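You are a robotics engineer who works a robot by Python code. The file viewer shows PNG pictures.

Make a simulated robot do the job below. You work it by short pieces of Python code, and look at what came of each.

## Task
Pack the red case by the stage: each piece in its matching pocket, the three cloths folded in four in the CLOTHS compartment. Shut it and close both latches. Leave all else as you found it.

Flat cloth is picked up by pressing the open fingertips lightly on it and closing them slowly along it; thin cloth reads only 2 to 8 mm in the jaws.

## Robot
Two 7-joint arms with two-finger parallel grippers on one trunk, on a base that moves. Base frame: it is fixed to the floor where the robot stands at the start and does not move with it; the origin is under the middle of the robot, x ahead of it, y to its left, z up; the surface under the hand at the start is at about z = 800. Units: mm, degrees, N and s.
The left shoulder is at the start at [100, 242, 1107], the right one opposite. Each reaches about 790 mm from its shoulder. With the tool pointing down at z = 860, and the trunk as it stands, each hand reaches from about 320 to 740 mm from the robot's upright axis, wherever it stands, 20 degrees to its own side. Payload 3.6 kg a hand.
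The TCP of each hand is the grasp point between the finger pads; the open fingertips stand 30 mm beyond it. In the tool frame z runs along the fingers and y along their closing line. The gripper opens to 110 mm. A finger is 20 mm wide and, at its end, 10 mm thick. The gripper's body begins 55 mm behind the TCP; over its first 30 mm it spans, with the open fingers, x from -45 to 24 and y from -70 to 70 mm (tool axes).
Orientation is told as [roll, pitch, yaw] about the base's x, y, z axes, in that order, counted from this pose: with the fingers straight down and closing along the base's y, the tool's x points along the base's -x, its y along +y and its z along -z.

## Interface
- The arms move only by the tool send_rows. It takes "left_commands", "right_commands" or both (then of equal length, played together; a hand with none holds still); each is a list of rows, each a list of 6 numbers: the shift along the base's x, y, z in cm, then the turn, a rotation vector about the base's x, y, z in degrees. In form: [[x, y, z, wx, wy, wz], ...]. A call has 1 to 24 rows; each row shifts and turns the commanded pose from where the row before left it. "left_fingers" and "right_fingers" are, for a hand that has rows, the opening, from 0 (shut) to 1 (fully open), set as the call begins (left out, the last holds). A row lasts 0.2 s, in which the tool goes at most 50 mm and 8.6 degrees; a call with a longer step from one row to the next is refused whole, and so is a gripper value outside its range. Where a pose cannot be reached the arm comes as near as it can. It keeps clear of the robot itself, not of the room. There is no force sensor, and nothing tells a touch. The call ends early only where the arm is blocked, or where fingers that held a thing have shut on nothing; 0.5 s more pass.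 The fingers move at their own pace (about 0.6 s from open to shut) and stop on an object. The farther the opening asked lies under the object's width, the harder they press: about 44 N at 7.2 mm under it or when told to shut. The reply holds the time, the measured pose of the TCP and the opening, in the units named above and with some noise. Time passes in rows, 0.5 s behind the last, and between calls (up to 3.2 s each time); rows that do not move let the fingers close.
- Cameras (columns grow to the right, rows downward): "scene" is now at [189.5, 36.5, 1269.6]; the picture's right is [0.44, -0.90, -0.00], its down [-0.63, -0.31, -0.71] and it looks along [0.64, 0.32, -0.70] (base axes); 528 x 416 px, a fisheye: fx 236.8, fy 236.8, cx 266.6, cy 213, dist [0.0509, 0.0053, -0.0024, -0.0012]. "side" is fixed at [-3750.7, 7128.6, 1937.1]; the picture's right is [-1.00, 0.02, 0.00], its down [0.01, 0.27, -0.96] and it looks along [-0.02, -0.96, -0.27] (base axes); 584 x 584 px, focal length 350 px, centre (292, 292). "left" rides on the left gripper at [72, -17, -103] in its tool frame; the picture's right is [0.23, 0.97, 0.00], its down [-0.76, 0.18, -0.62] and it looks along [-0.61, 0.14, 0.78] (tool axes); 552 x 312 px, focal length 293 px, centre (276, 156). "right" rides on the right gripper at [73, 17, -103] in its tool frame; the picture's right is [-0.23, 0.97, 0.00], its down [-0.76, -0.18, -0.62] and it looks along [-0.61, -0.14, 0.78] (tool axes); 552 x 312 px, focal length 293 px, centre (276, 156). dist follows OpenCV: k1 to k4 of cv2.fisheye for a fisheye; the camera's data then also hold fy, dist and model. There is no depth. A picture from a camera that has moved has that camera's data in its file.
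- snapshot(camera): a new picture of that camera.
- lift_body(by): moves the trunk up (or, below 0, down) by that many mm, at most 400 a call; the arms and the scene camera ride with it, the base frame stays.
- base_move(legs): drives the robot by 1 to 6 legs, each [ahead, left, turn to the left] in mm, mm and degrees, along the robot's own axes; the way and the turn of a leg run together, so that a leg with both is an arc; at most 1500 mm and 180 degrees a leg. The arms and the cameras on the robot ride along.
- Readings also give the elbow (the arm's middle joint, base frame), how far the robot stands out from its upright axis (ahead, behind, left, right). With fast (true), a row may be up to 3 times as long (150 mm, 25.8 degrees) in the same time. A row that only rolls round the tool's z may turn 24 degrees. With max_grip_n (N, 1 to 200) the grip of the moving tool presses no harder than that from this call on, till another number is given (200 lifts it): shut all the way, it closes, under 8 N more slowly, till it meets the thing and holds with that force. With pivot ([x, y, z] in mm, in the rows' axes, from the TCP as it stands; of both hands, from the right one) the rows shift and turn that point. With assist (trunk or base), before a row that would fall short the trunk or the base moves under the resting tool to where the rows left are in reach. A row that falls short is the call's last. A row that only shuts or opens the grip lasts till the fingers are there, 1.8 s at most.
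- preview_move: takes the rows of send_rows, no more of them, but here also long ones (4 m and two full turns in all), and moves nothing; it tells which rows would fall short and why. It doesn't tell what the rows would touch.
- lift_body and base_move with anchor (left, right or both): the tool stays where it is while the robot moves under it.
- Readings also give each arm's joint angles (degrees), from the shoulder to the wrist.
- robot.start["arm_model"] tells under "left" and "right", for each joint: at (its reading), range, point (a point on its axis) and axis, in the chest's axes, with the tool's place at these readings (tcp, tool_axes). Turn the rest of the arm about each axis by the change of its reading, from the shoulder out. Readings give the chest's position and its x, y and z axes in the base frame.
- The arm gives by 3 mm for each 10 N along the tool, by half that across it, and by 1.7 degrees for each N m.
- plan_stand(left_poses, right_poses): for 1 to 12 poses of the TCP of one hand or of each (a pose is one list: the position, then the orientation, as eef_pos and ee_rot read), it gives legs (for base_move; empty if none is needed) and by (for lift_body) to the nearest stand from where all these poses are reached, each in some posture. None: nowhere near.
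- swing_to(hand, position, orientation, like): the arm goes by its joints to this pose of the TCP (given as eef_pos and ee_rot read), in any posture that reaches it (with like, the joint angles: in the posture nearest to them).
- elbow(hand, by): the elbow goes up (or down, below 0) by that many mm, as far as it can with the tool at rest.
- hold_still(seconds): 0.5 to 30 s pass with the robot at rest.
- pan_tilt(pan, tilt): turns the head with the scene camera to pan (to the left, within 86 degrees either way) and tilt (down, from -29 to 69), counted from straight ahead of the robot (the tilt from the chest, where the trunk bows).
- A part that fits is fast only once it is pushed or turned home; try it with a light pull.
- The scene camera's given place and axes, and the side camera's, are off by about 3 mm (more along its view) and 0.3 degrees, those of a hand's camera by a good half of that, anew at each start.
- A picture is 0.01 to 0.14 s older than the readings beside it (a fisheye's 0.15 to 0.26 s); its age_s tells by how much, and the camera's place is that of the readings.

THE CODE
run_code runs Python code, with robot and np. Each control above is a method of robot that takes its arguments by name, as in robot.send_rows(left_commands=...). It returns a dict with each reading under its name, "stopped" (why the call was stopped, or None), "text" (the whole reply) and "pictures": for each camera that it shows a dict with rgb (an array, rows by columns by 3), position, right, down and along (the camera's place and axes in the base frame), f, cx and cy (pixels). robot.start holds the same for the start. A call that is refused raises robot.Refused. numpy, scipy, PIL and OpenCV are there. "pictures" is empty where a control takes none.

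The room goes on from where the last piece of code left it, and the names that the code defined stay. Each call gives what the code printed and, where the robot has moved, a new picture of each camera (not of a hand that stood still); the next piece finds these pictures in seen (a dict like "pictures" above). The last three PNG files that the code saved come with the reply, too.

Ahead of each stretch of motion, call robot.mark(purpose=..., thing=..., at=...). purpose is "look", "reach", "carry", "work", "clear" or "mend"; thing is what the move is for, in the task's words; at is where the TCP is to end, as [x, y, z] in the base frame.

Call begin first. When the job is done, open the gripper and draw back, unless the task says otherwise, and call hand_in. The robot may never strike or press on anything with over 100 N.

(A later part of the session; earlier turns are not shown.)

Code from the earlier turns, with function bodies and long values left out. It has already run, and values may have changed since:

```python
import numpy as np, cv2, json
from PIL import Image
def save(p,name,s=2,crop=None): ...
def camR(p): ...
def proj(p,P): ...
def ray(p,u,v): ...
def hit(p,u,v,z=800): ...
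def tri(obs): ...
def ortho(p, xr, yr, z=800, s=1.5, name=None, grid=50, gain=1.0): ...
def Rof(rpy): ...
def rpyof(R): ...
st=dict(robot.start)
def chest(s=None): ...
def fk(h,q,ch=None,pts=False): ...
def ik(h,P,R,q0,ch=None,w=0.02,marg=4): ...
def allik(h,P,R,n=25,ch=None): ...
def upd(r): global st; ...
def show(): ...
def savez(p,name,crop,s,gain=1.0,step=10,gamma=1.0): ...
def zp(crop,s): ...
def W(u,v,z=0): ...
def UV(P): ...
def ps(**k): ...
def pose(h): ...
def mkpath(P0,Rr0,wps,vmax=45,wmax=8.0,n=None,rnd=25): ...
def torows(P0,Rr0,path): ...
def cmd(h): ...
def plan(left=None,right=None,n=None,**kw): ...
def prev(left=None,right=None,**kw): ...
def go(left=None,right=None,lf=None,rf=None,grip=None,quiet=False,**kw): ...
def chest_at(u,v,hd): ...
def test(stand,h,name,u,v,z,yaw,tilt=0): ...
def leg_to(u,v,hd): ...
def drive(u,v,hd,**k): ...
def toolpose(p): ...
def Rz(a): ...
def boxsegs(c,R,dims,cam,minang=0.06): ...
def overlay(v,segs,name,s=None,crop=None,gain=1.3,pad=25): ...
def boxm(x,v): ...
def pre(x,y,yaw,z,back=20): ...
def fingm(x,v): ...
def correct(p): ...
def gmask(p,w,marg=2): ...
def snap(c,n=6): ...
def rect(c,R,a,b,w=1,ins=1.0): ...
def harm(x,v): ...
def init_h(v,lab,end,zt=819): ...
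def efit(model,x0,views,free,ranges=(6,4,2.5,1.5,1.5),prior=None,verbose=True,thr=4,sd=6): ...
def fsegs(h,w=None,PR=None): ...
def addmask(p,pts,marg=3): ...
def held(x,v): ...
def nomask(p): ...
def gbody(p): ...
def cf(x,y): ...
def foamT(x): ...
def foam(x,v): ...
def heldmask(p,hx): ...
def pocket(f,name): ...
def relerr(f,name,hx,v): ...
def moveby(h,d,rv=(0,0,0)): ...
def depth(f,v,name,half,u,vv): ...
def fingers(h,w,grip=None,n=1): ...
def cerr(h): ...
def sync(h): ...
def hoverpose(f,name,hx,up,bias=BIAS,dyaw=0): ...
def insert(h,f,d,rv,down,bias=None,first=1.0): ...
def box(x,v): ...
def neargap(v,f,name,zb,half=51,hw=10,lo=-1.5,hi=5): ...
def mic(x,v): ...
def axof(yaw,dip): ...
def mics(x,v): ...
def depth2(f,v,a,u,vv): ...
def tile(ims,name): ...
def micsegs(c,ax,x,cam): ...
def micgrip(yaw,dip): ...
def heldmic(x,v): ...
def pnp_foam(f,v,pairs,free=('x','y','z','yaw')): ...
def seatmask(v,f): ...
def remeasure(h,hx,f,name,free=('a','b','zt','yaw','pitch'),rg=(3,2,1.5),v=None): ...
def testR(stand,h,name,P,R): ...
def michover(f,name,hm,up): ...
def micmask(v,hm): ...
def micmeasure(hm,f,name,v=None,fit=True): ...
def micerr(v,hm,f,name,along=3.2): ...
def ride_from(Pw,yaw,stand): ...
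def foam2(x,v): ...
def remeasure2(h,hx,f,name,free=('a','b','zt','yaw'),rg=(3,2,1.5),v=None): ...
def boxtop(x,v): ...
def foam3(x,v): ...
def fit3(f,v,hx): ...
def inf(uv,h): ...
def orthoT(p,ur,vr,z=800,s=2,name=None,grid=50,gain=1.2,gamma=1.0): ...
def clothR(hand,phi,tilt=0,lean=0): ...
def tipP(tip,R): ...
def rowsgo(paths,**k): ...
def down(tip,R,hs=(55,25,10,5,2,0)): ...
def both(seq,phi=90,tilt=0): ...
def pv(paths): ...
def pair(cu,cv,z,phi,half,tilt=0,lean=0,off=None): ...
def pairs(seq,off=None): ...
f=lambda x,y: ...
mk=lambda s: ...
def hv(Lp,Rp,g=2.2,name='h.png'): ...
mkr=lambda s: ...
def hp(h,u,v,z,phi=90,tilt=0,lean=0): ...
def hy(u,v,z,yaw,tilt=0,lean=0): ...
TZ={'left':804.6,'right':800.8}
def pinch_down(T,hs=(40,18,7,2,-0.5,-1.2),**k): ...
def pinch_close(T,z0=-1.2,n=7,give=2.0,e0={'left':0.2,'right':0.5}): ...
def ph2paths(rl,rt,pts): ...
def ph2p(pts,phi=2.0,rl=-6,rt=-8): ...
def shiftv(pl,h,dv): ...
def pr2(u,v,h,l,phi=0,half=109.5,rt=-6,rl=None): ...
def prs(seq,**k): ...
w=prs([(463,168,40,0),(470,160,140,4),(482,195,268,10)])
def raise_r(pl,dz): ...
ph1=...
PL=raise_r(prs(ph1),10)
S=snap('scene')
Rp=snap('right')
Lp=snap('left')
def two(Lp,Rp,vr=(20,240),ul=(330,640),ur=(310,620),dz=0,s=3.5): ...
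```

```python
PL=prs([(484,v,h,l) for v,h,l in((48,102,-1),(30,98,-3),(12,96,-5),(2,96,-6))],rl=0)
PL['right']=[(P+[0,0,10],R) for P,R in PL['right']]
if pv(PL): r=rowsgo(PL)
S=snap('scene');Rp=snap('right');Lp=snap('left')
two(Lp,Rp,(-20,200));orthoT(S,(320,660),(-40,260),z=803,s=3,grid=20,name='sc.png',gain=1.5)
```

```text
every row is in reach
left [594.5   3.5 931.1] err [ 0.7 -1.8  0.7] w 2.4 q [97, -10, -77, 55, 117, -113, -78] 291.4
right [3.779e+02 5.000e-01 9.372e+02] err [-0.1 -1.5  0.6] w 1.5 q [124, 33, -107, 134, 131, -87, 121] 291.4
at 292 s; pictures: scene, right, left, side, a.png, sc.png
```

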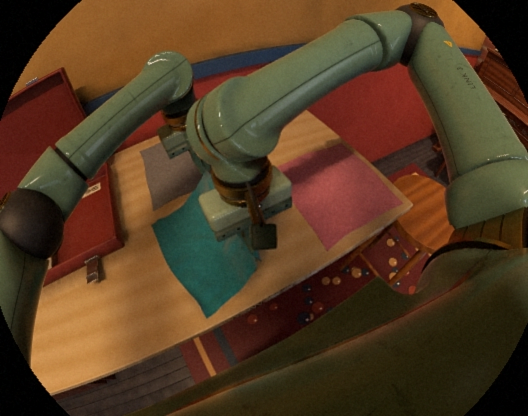

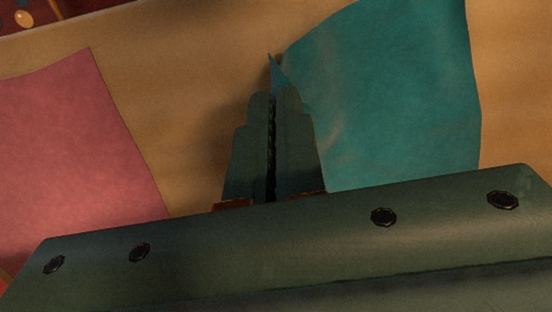

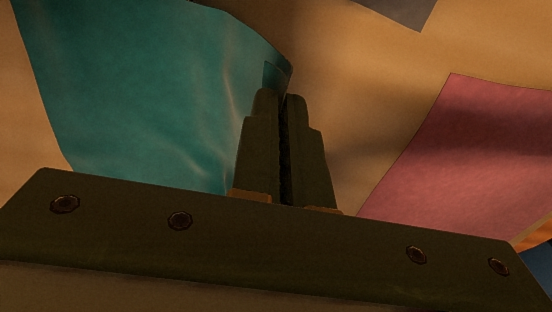

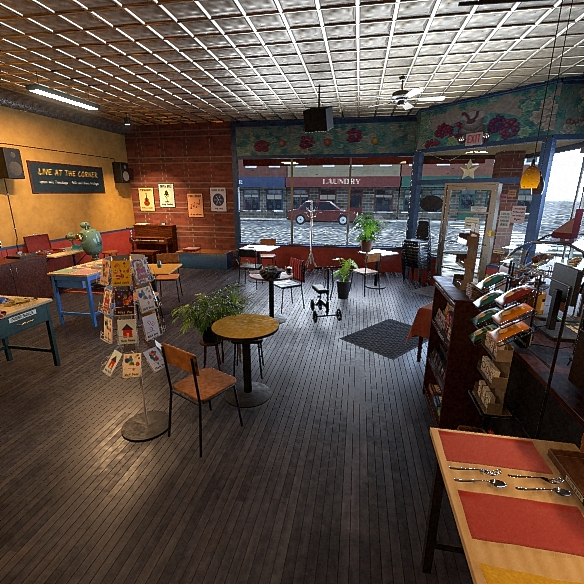

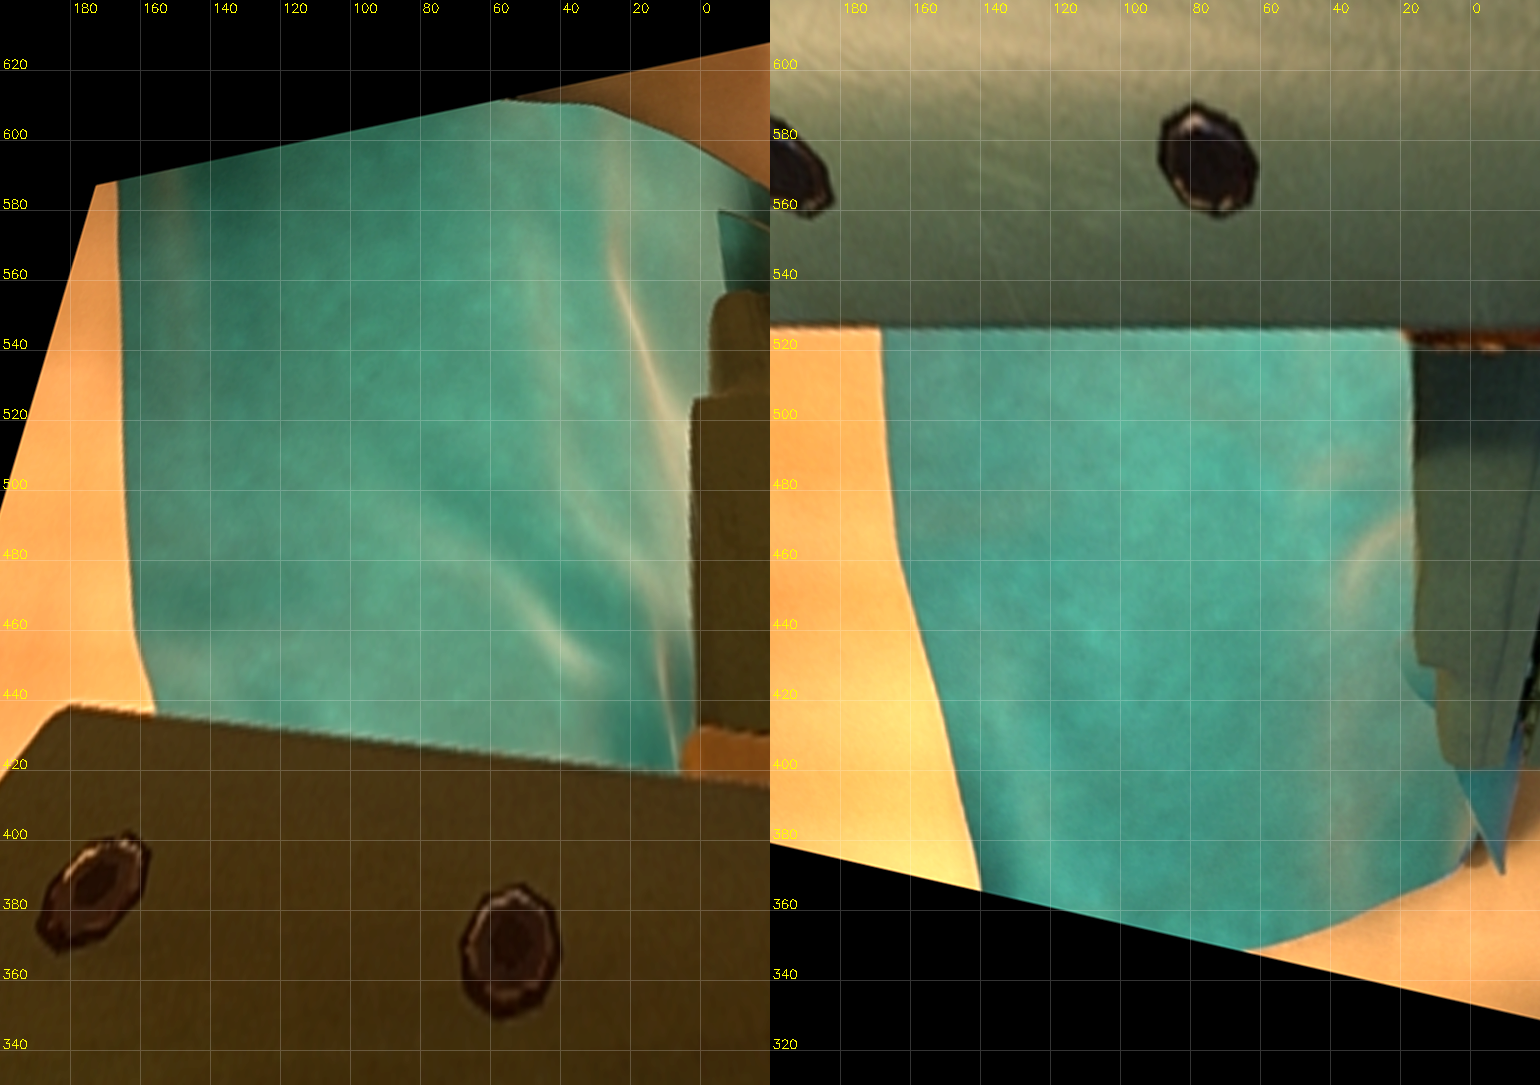

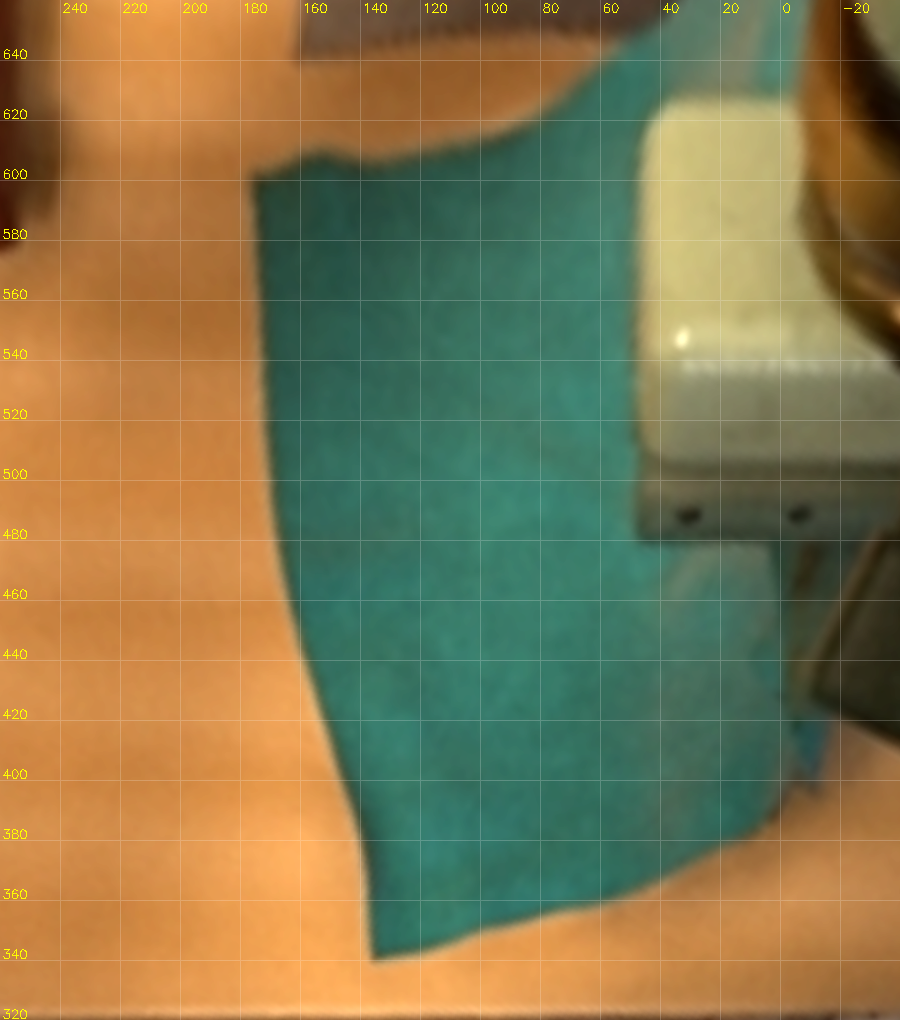

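```python
s=[(483,16,98,-4,.3),(481,38,97,-3,.8),(479,60,89,-3,1.4),(477,81,73,-3,2),(475,100,53,-2,2.5),(473,114,33,-1,2.9),(471.5,121,19,0,2.9),(471.5,119,11,0,2.9)]
L=[pr2(u,v,h,l,phi=p,rl=0) for u,v,h,l,p in s];PL={h:[l[h] for l in L] for h in('left','right')}
PL['right']=[(P+[0,0,dz],R) for (P,R),dz in zip(PL['right'],(8,6,5,4,3,2,1,1))]
if pv(PL): r=rowsgo(PL)
S=snap('scene');Rp=snap('right');Lp=snap('left')
two(Lp,Rp,(-10,210),dz=3);hv(Lp,Rp,1.9)
```

```text
every row is in reach
left [581.8 122.8 845.9] err [ 0.6 -1.9  0.3] w 2.4 q [89, 10, -84, 78, 112, -111, -74] 293.8
right [364.9 111.8 842.6] err [-0.7 -1.7 -0. ] w 1.5 q [110, 8, -111, 120, 114, -79, 129] 293.8
at 294 s; pictures: scene, right, left, side, a.png, h.png
```

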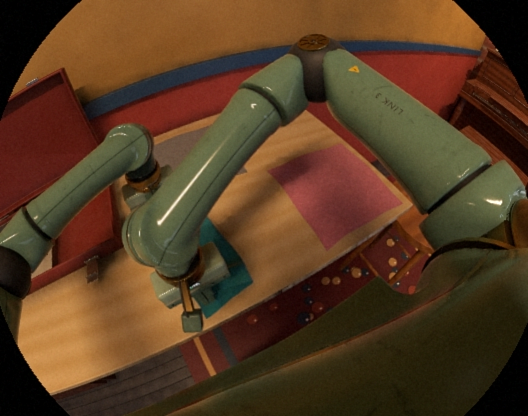

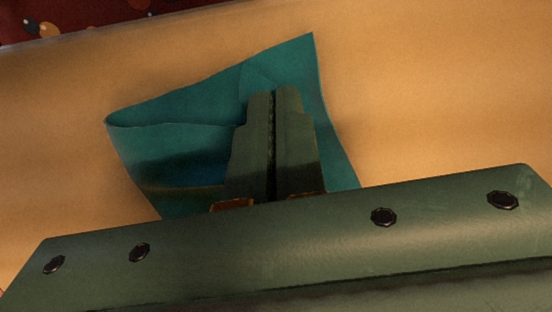

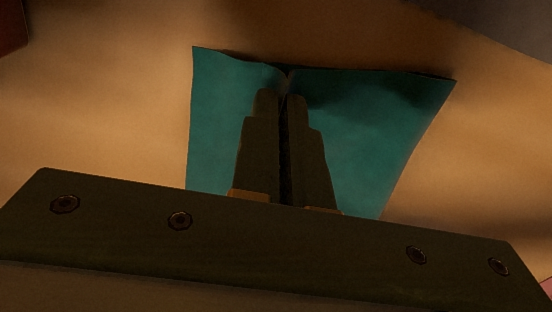

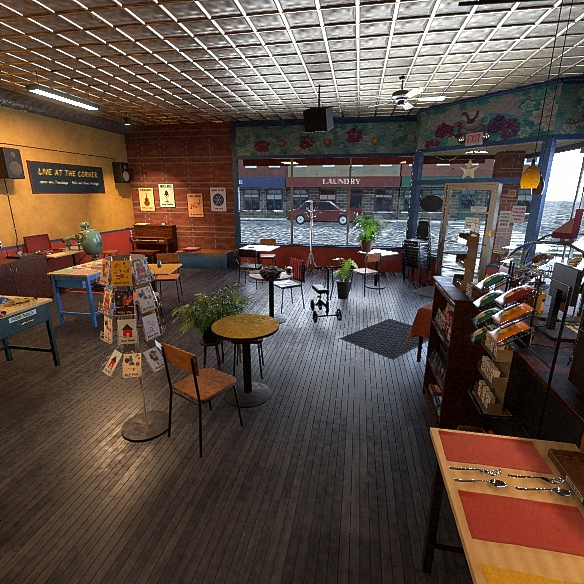

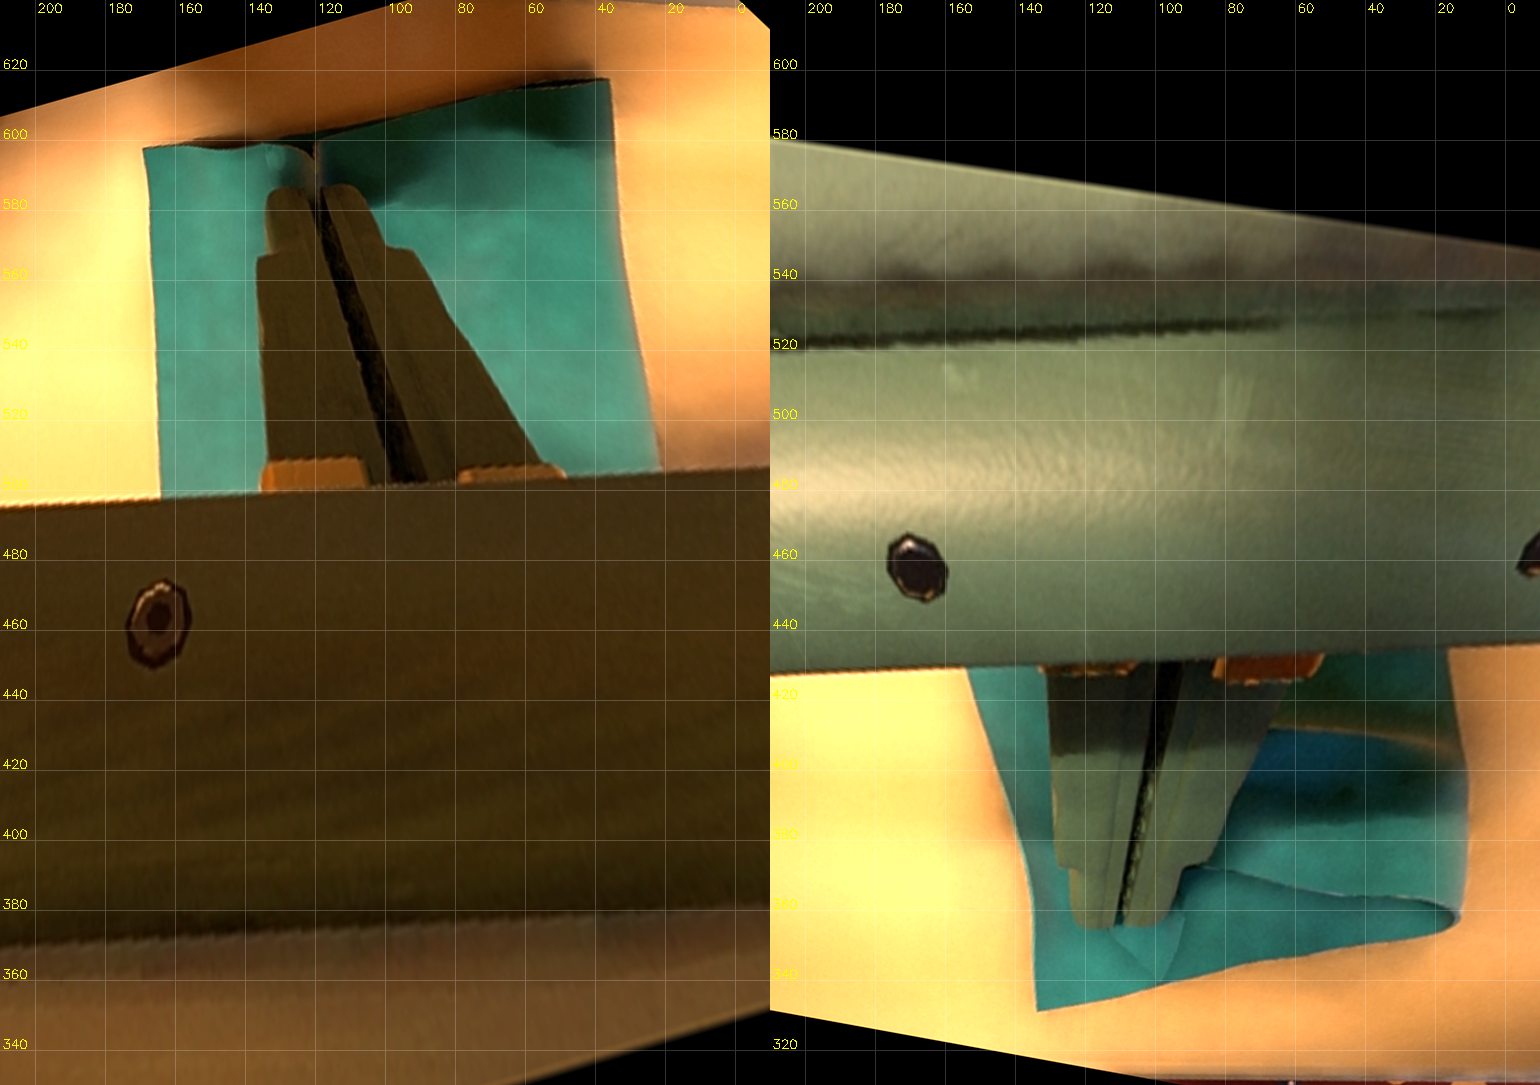

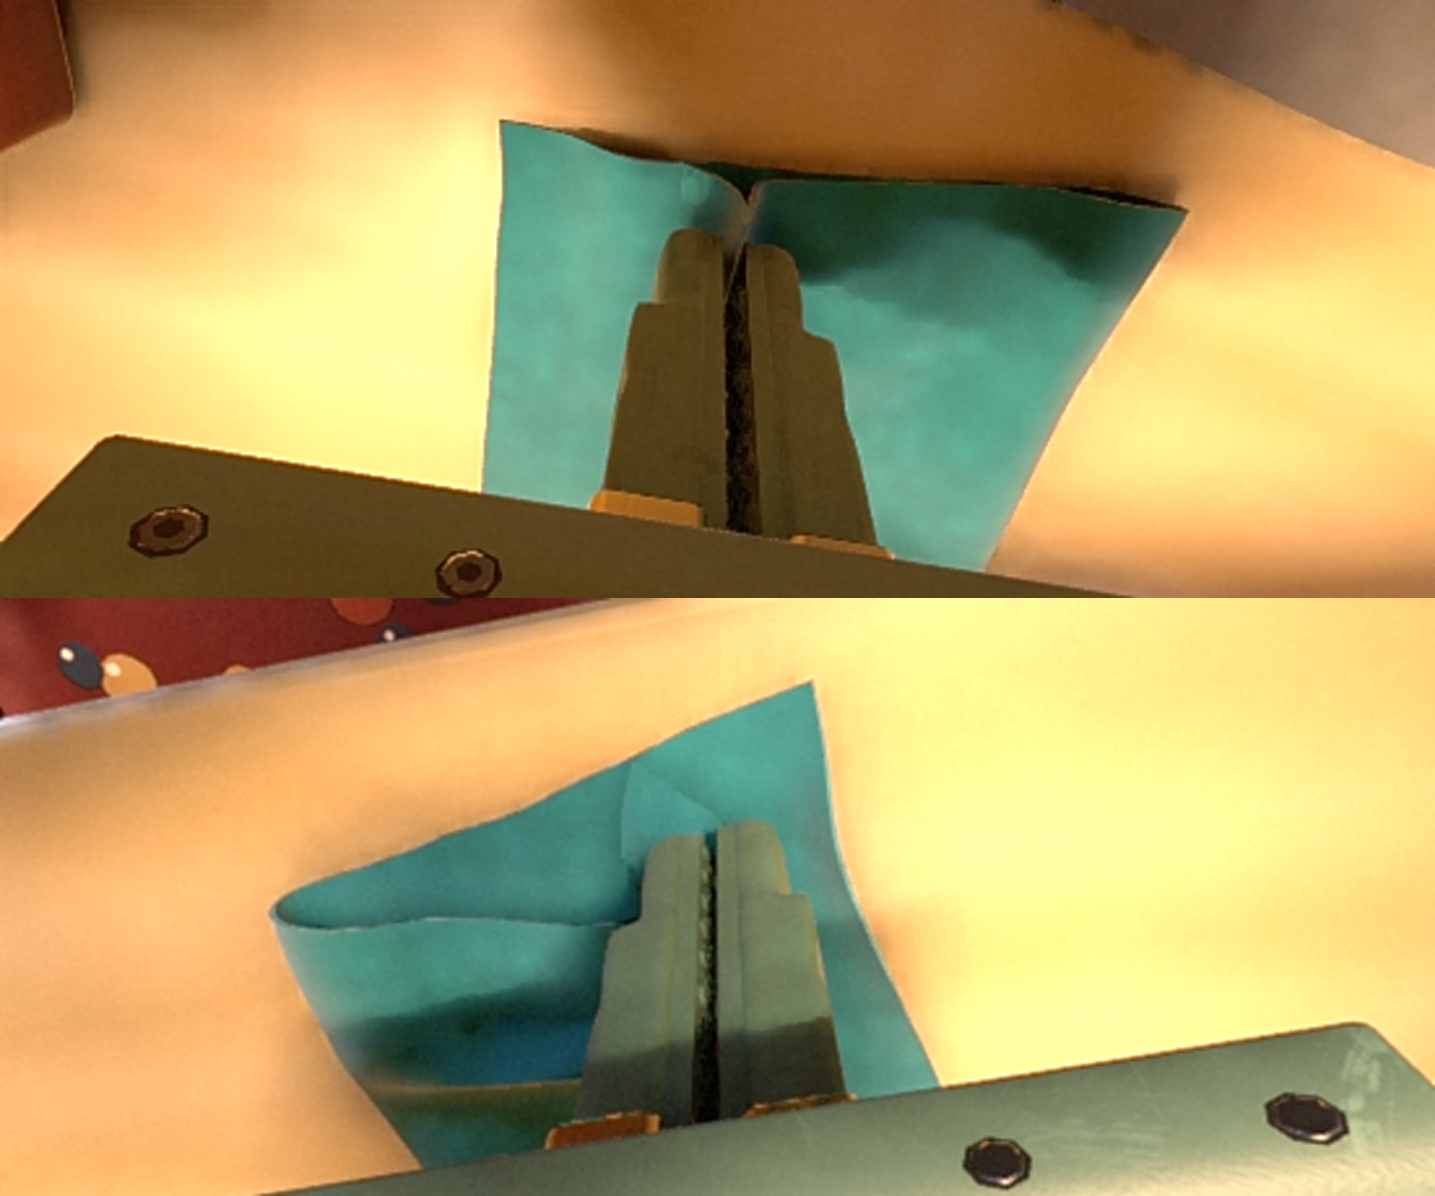

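```python
show()
```

```text
left [594.6, 5.4, 845.9] [-0.3, -0.3, 171.5] grip 2.4 q [89.0, 10.0, -84.0, 78.0, 112.0, -111.0, -74.0]
right [379.8, 37.5, 842.6] [0.2, 6.0, -8.6] grip 1.5 q [110.0, 8.0, -111.0, 120.0, 114.0, -79.0, 129.0]
base [58.6, 102.5, -11.2] chest [141.7, 82.9, 1115.6] t 293.8
at 294 s; pictures: none, as the robot has not moved
```

```python
Lp=snap('left');Rp=snap('right');Sp=snap('scene')
two(Lp,Rp,vr=(-10,220))
hv(Lp,Rp)
orthoT(Sp,(300,960),(-440,460),z=802,s=1.3,name='s.png',grid=50,gain=1.3)
print(UV(st['left_eef_pos']),UV(st['right_eef_pos']))
```

```text
[581.80189079 122.82051893 845.9       ] [364.89484186 111.83042692 842.6       ]
at 294 s; pictures: a.png, h.png, s.png
```

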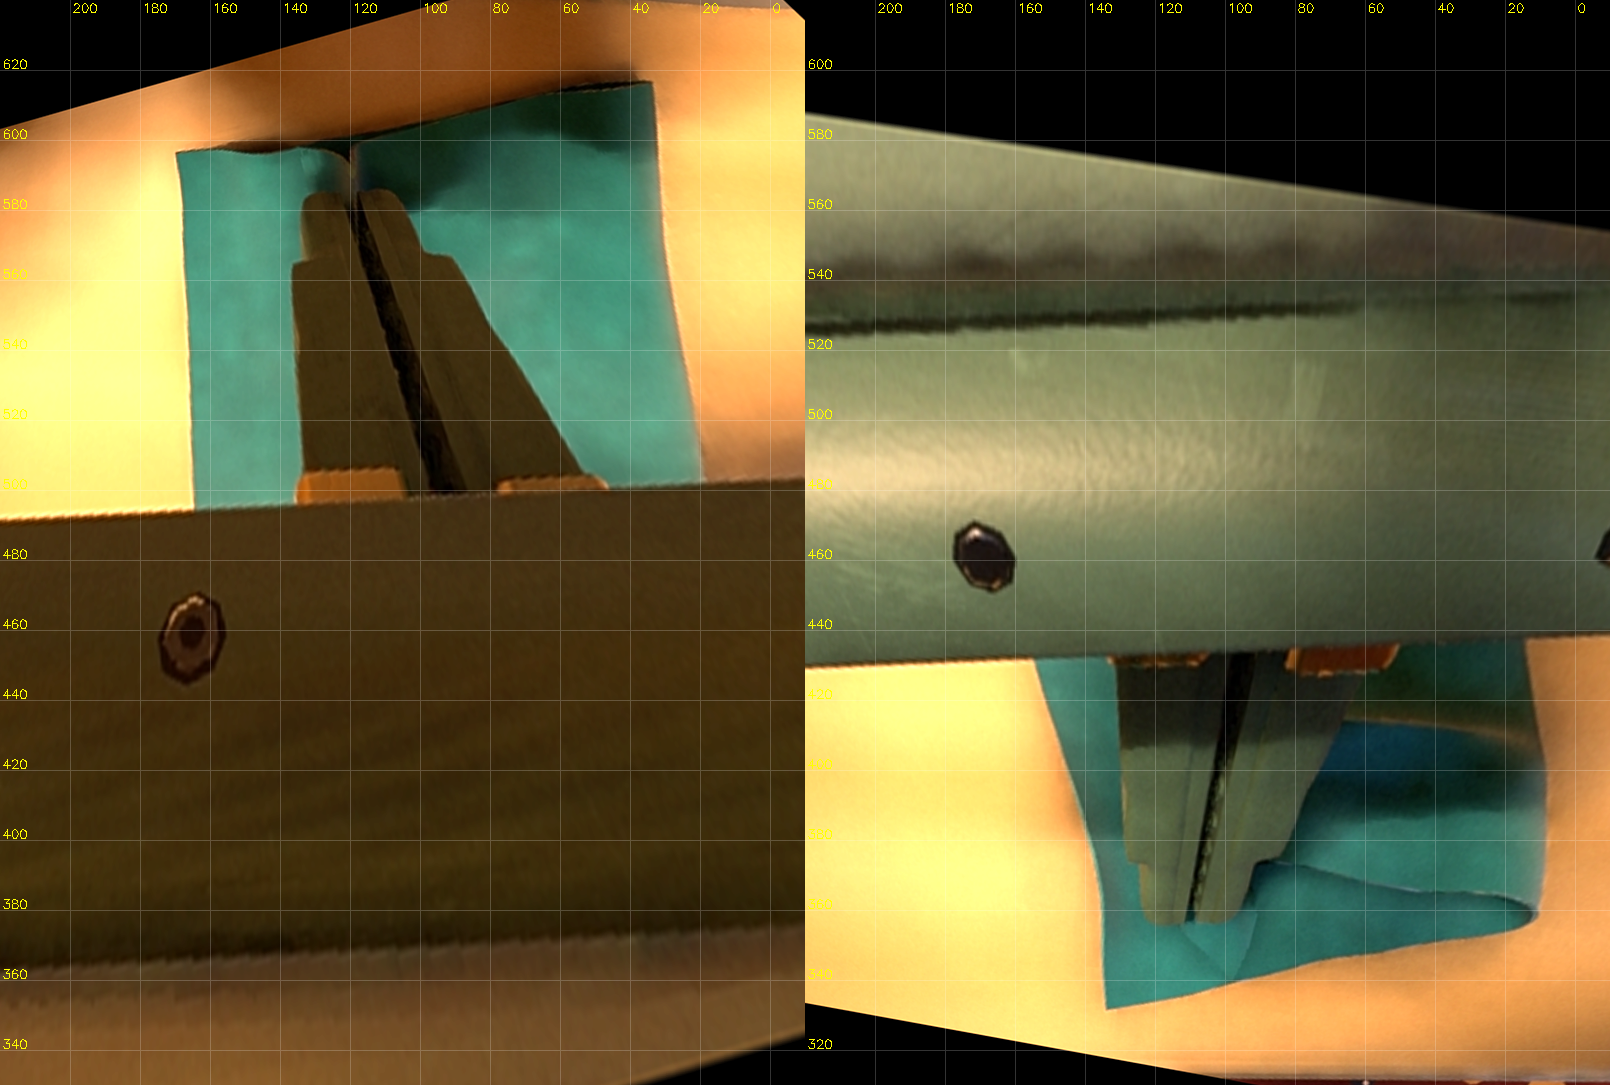

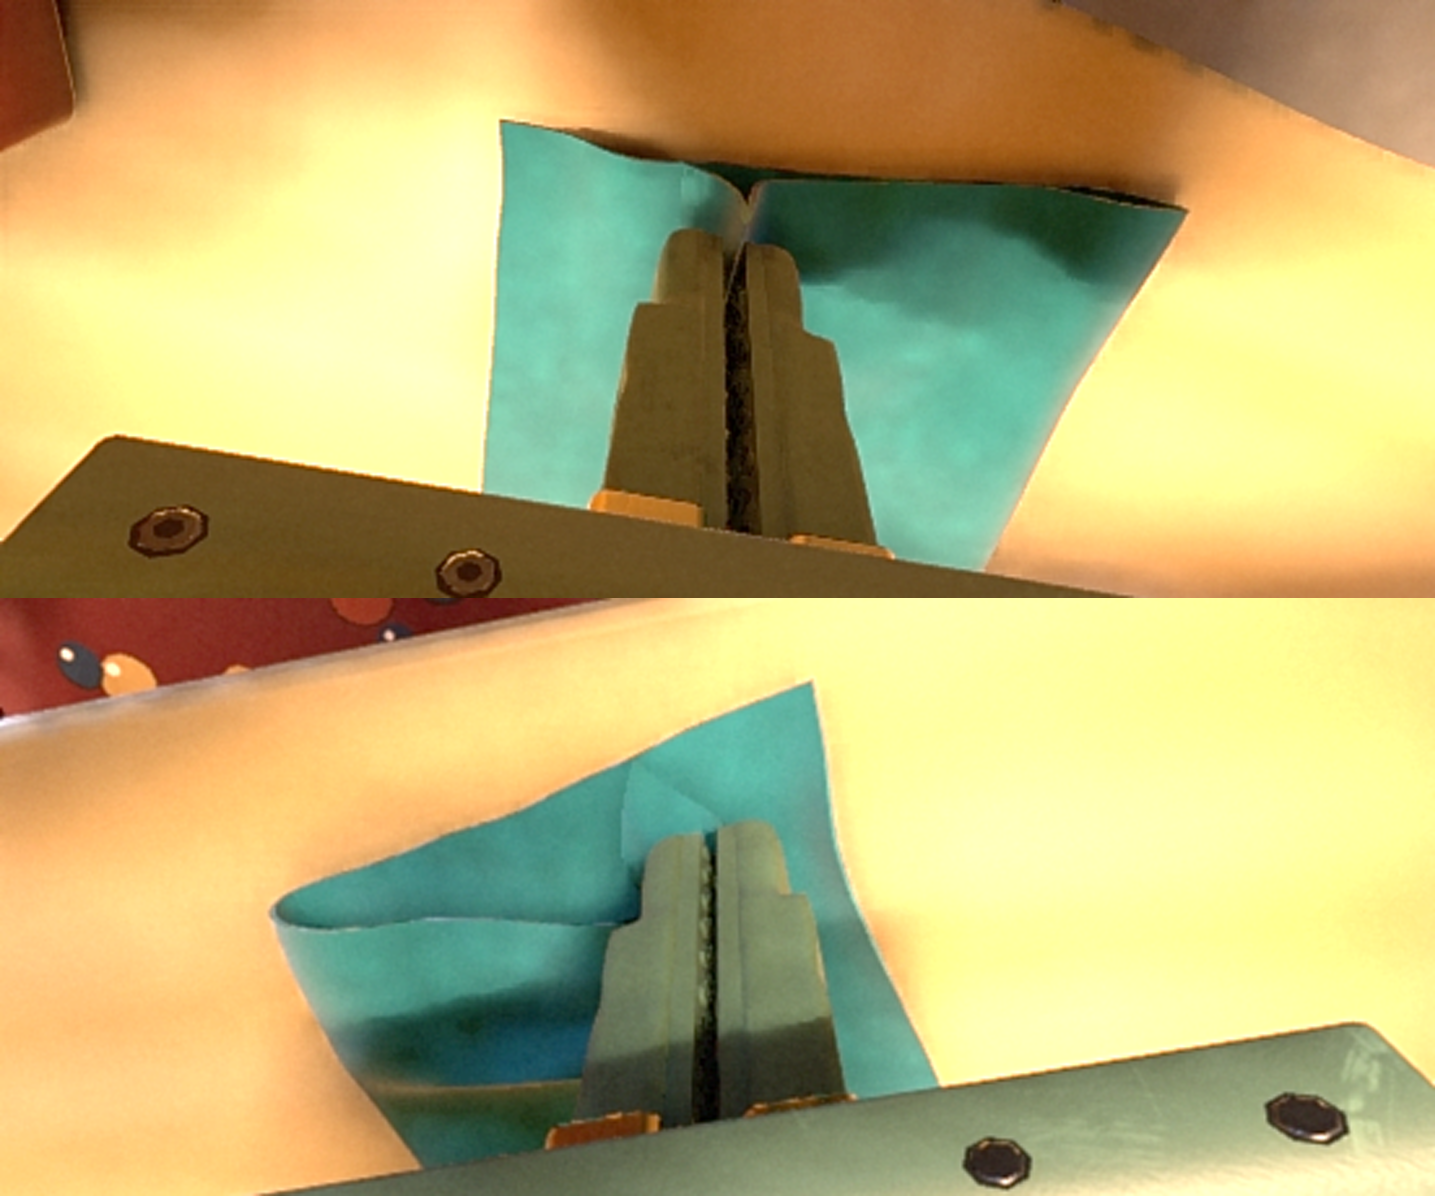

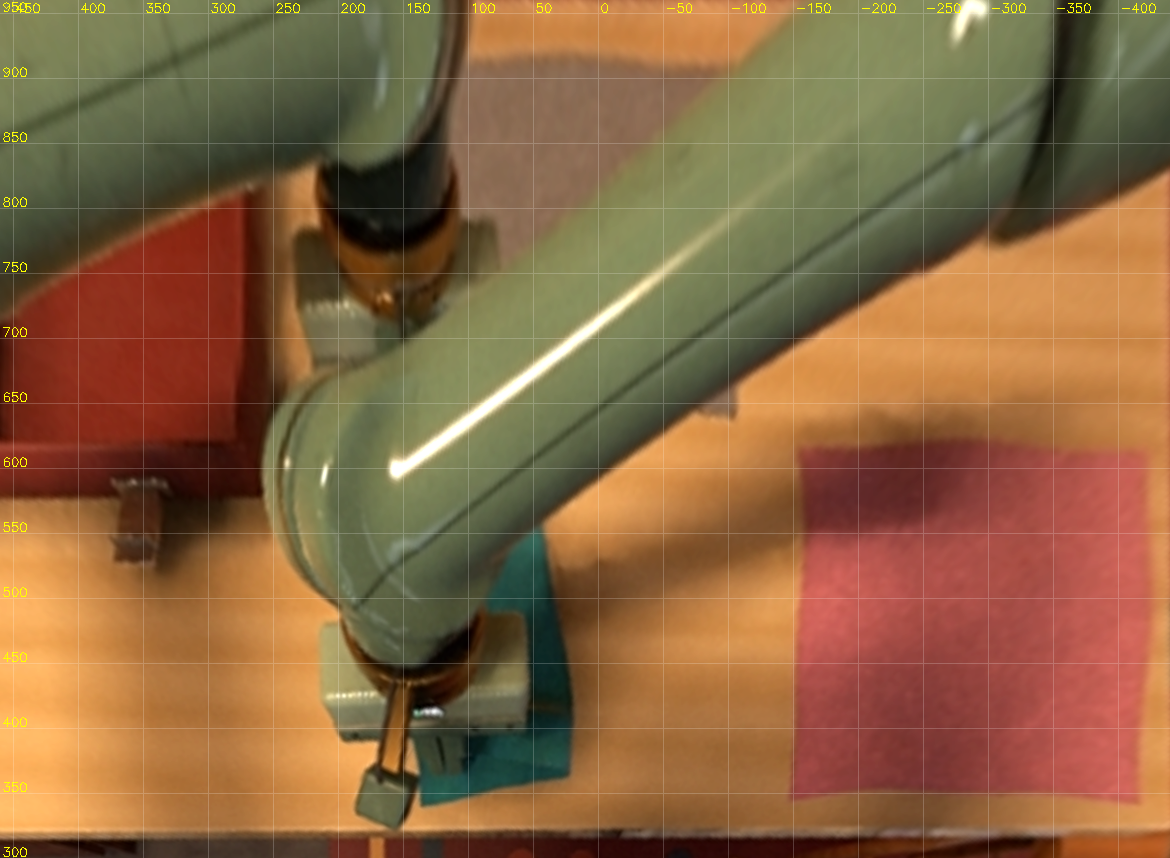

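```python
robot.mark(purpose='work',thing='teal cloth (first fold)',at=W(466,113,835).tolist())
pl=prs([(469,117,7,0),(467,115,4,0),(466,114,2,0)],phi=2.9,rl=0)
L=[pr2(469,117,7,0,phi=2.9,half=112,rl=0),pr2(467,115,4,0,phi=2.9,half=114,rl=0),pr2(466,114,2,0,phi=2.9,half=115,rl=0)]
pl={h:[l[h] for l in L] for h in('left','right')}
if pv(pl): rowsgo(pl)
Lp=snap('left');Rp=snap('right')
two(Lp,Rp,vr=(-10,220))
hv(Lp,Rp)
```

```text
every row is in reach
left [580.7 118.4 836.1] err [-0.5 -1.3 -0.5] w 2.4 q [88, 9, -84, 78, 110, -110, -74] 294.9
right [354.8 107.2 833.1] err [ 0.3 -1.2  0.5] w 1.5 q [109, 8, -113, 121, 111, -78, 131] 294.9
at 295 s; pictures: scene, right, left, side, a.png, h.png
```

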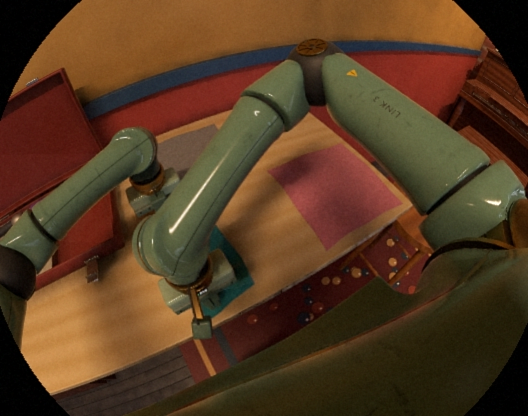

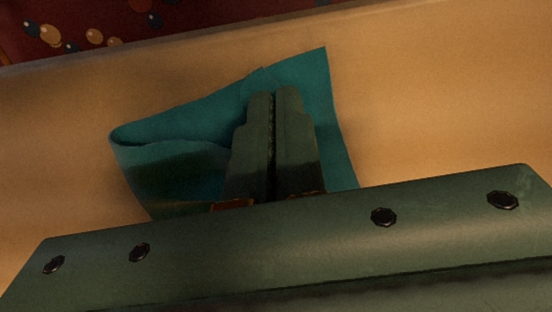

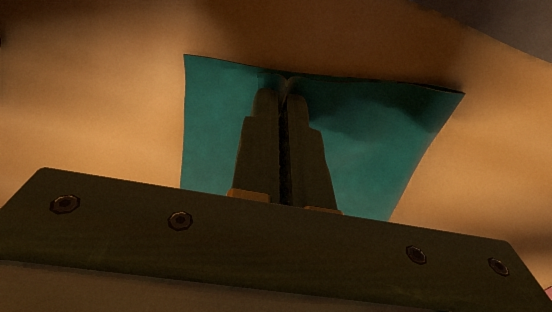

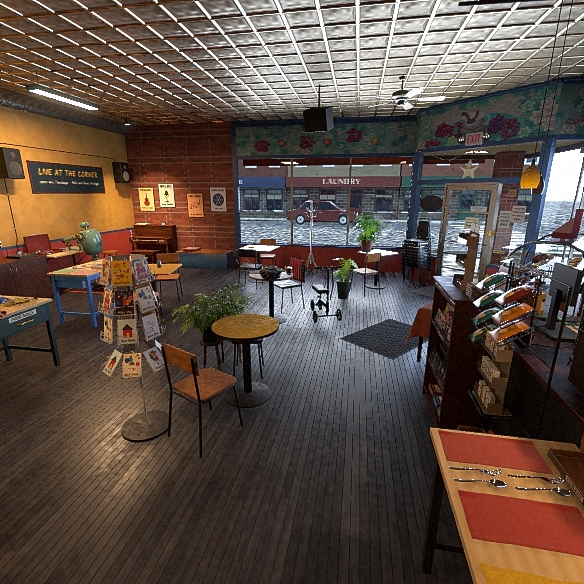

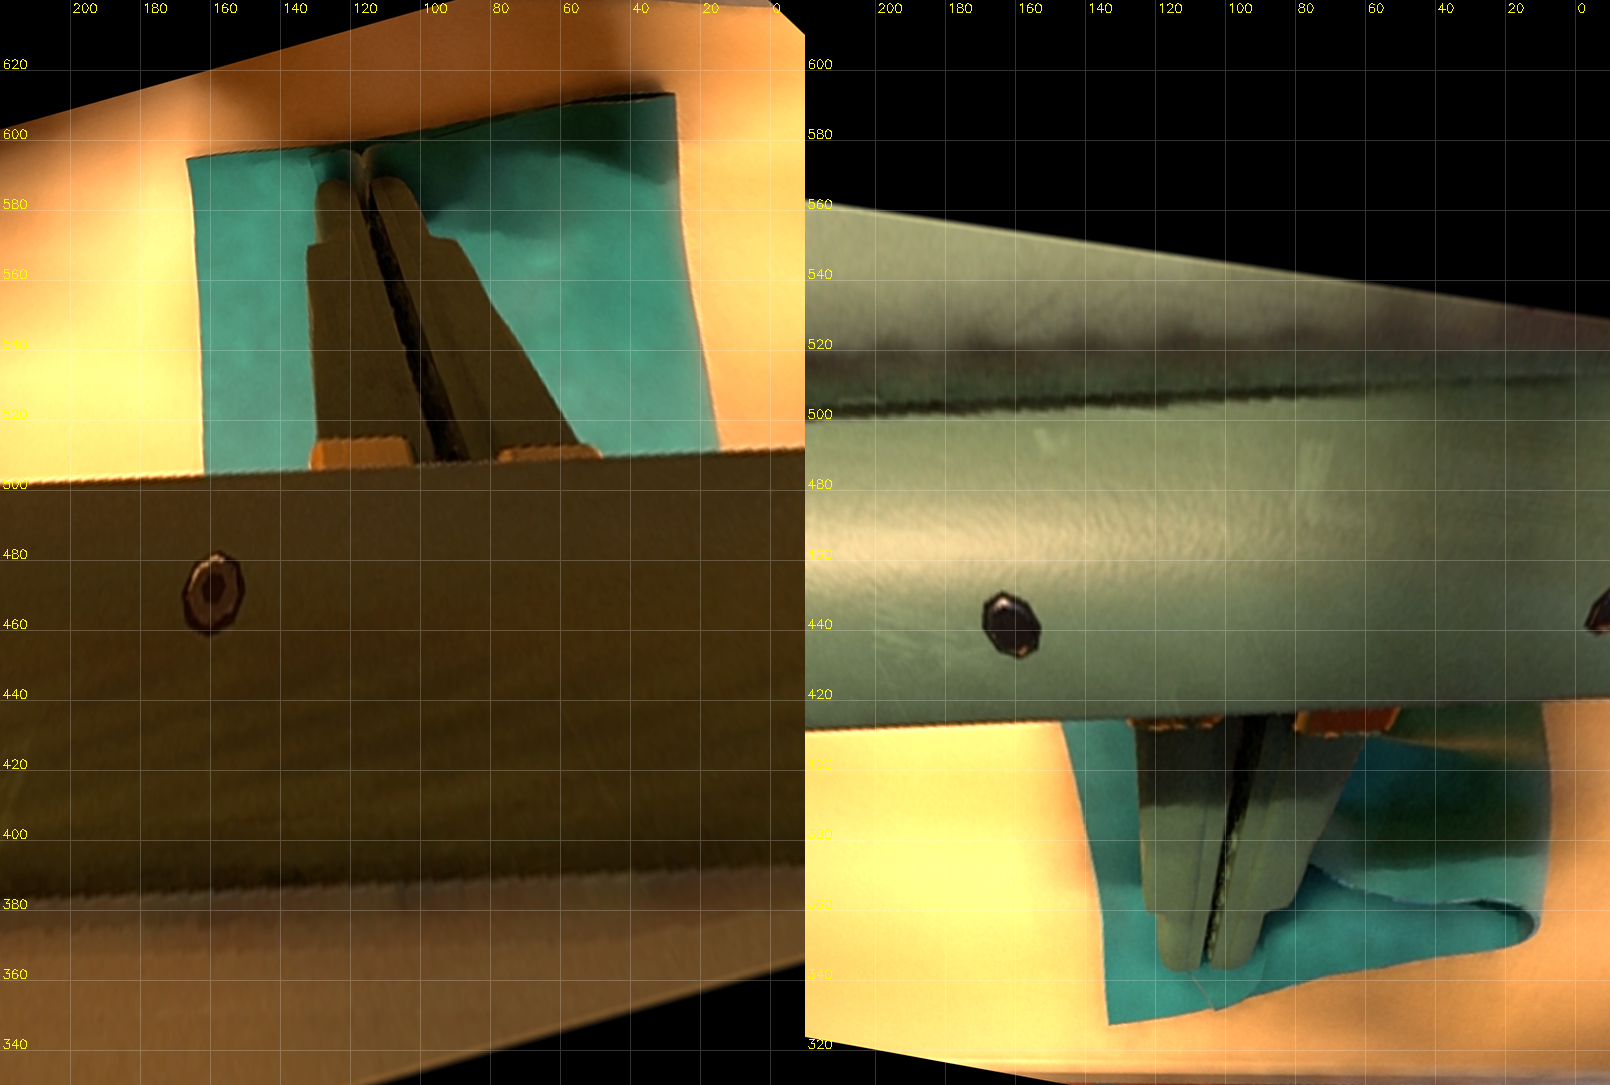

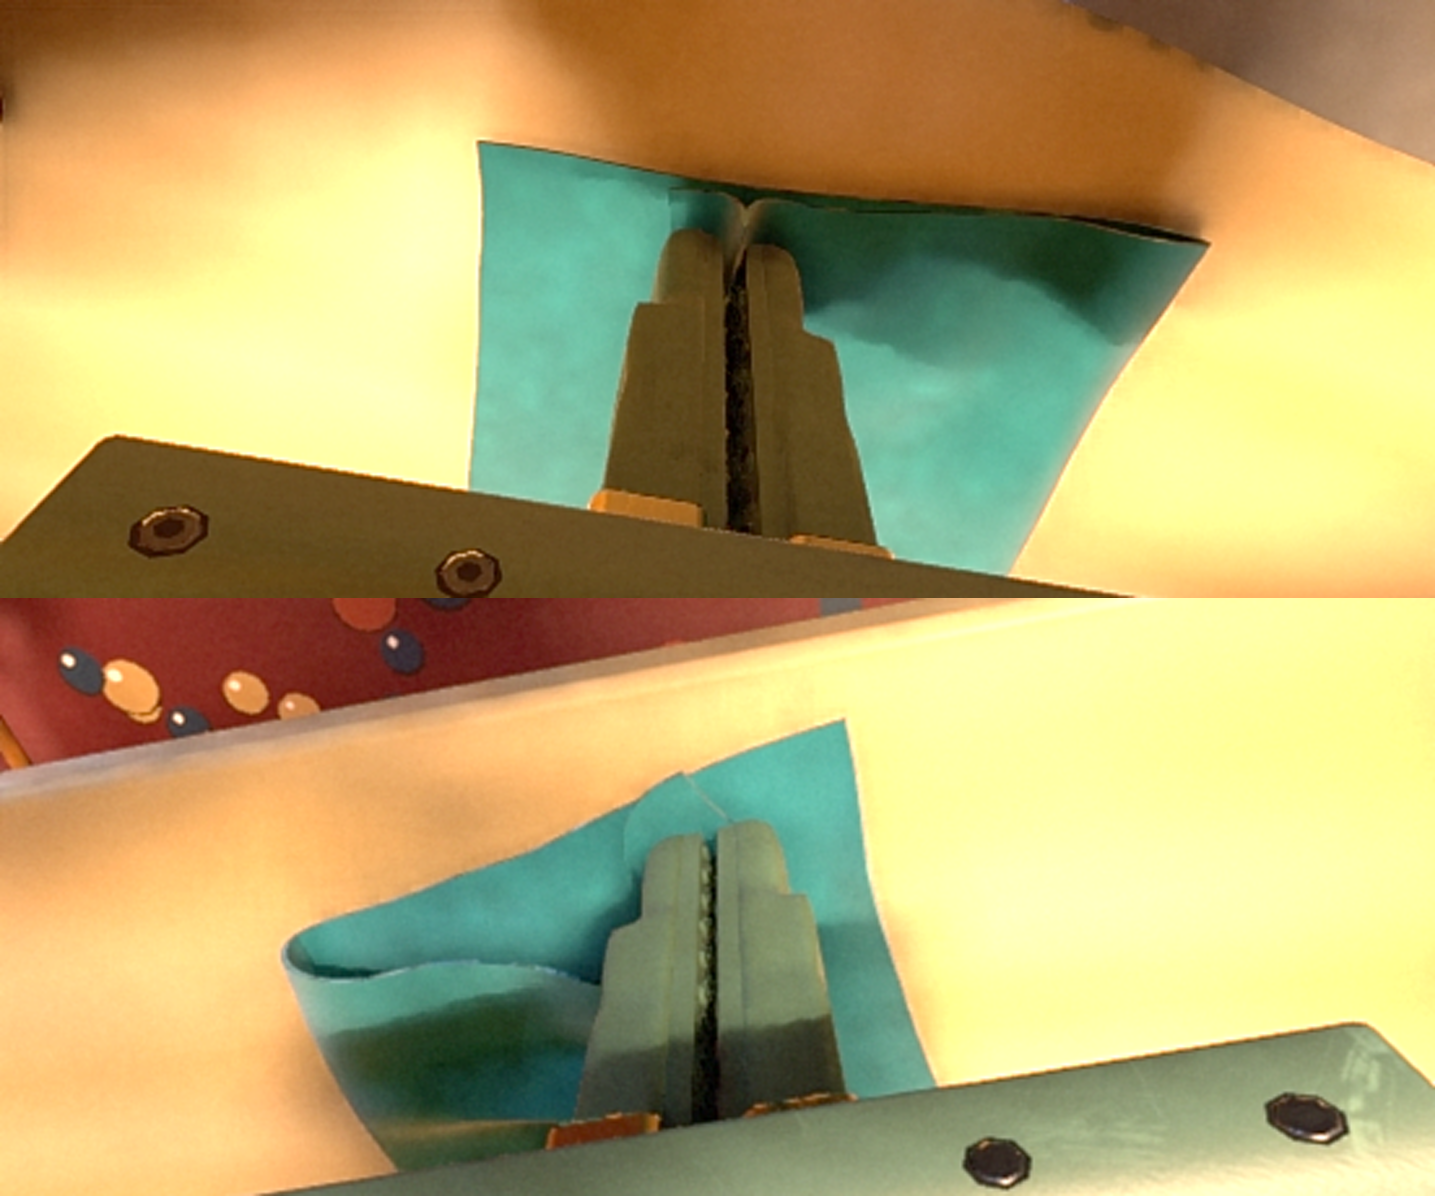

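```python
a=pr2(466,114,0.3,0,phi=2.9,half=115,rl=0)
rowsgo({h:[a[h]] for h in a})
rowsgo({h:[a[h]]*3 for h in a},left_fingers=36/110,right_fingers=36/110)
Lp=snap('left');Rp=snap('right')
two(Lp,Rp,vr=(-10,220))
hv(Lp,Rp)
```

```text
left [580.7 118.4 835.8] err [-0.4 -1.3  0.9] w 2.4 q [88, 9, -84, 77, 110, -110, -74] 295.4
right [354.9 107.3 832.9] err [ 0.4 -1.2  2. ] w 1.5 q [109, 8, -113, 121, 111, -78, 131] 295.4
left [581.8 118.9 836. ] err [ 0.7 -1.   1.1] w 36.4 q [88, 9, -83, 77, 110, -110, -75] 300.9
right [353.9 107.3 832.3] err [-0.6 -1.   1.4] w 35.5 q [109, 8, -113, 121, 112, -78, 131] 300.9
at 301 s; pictures: scene, right, left, side, a.png, h.png
```

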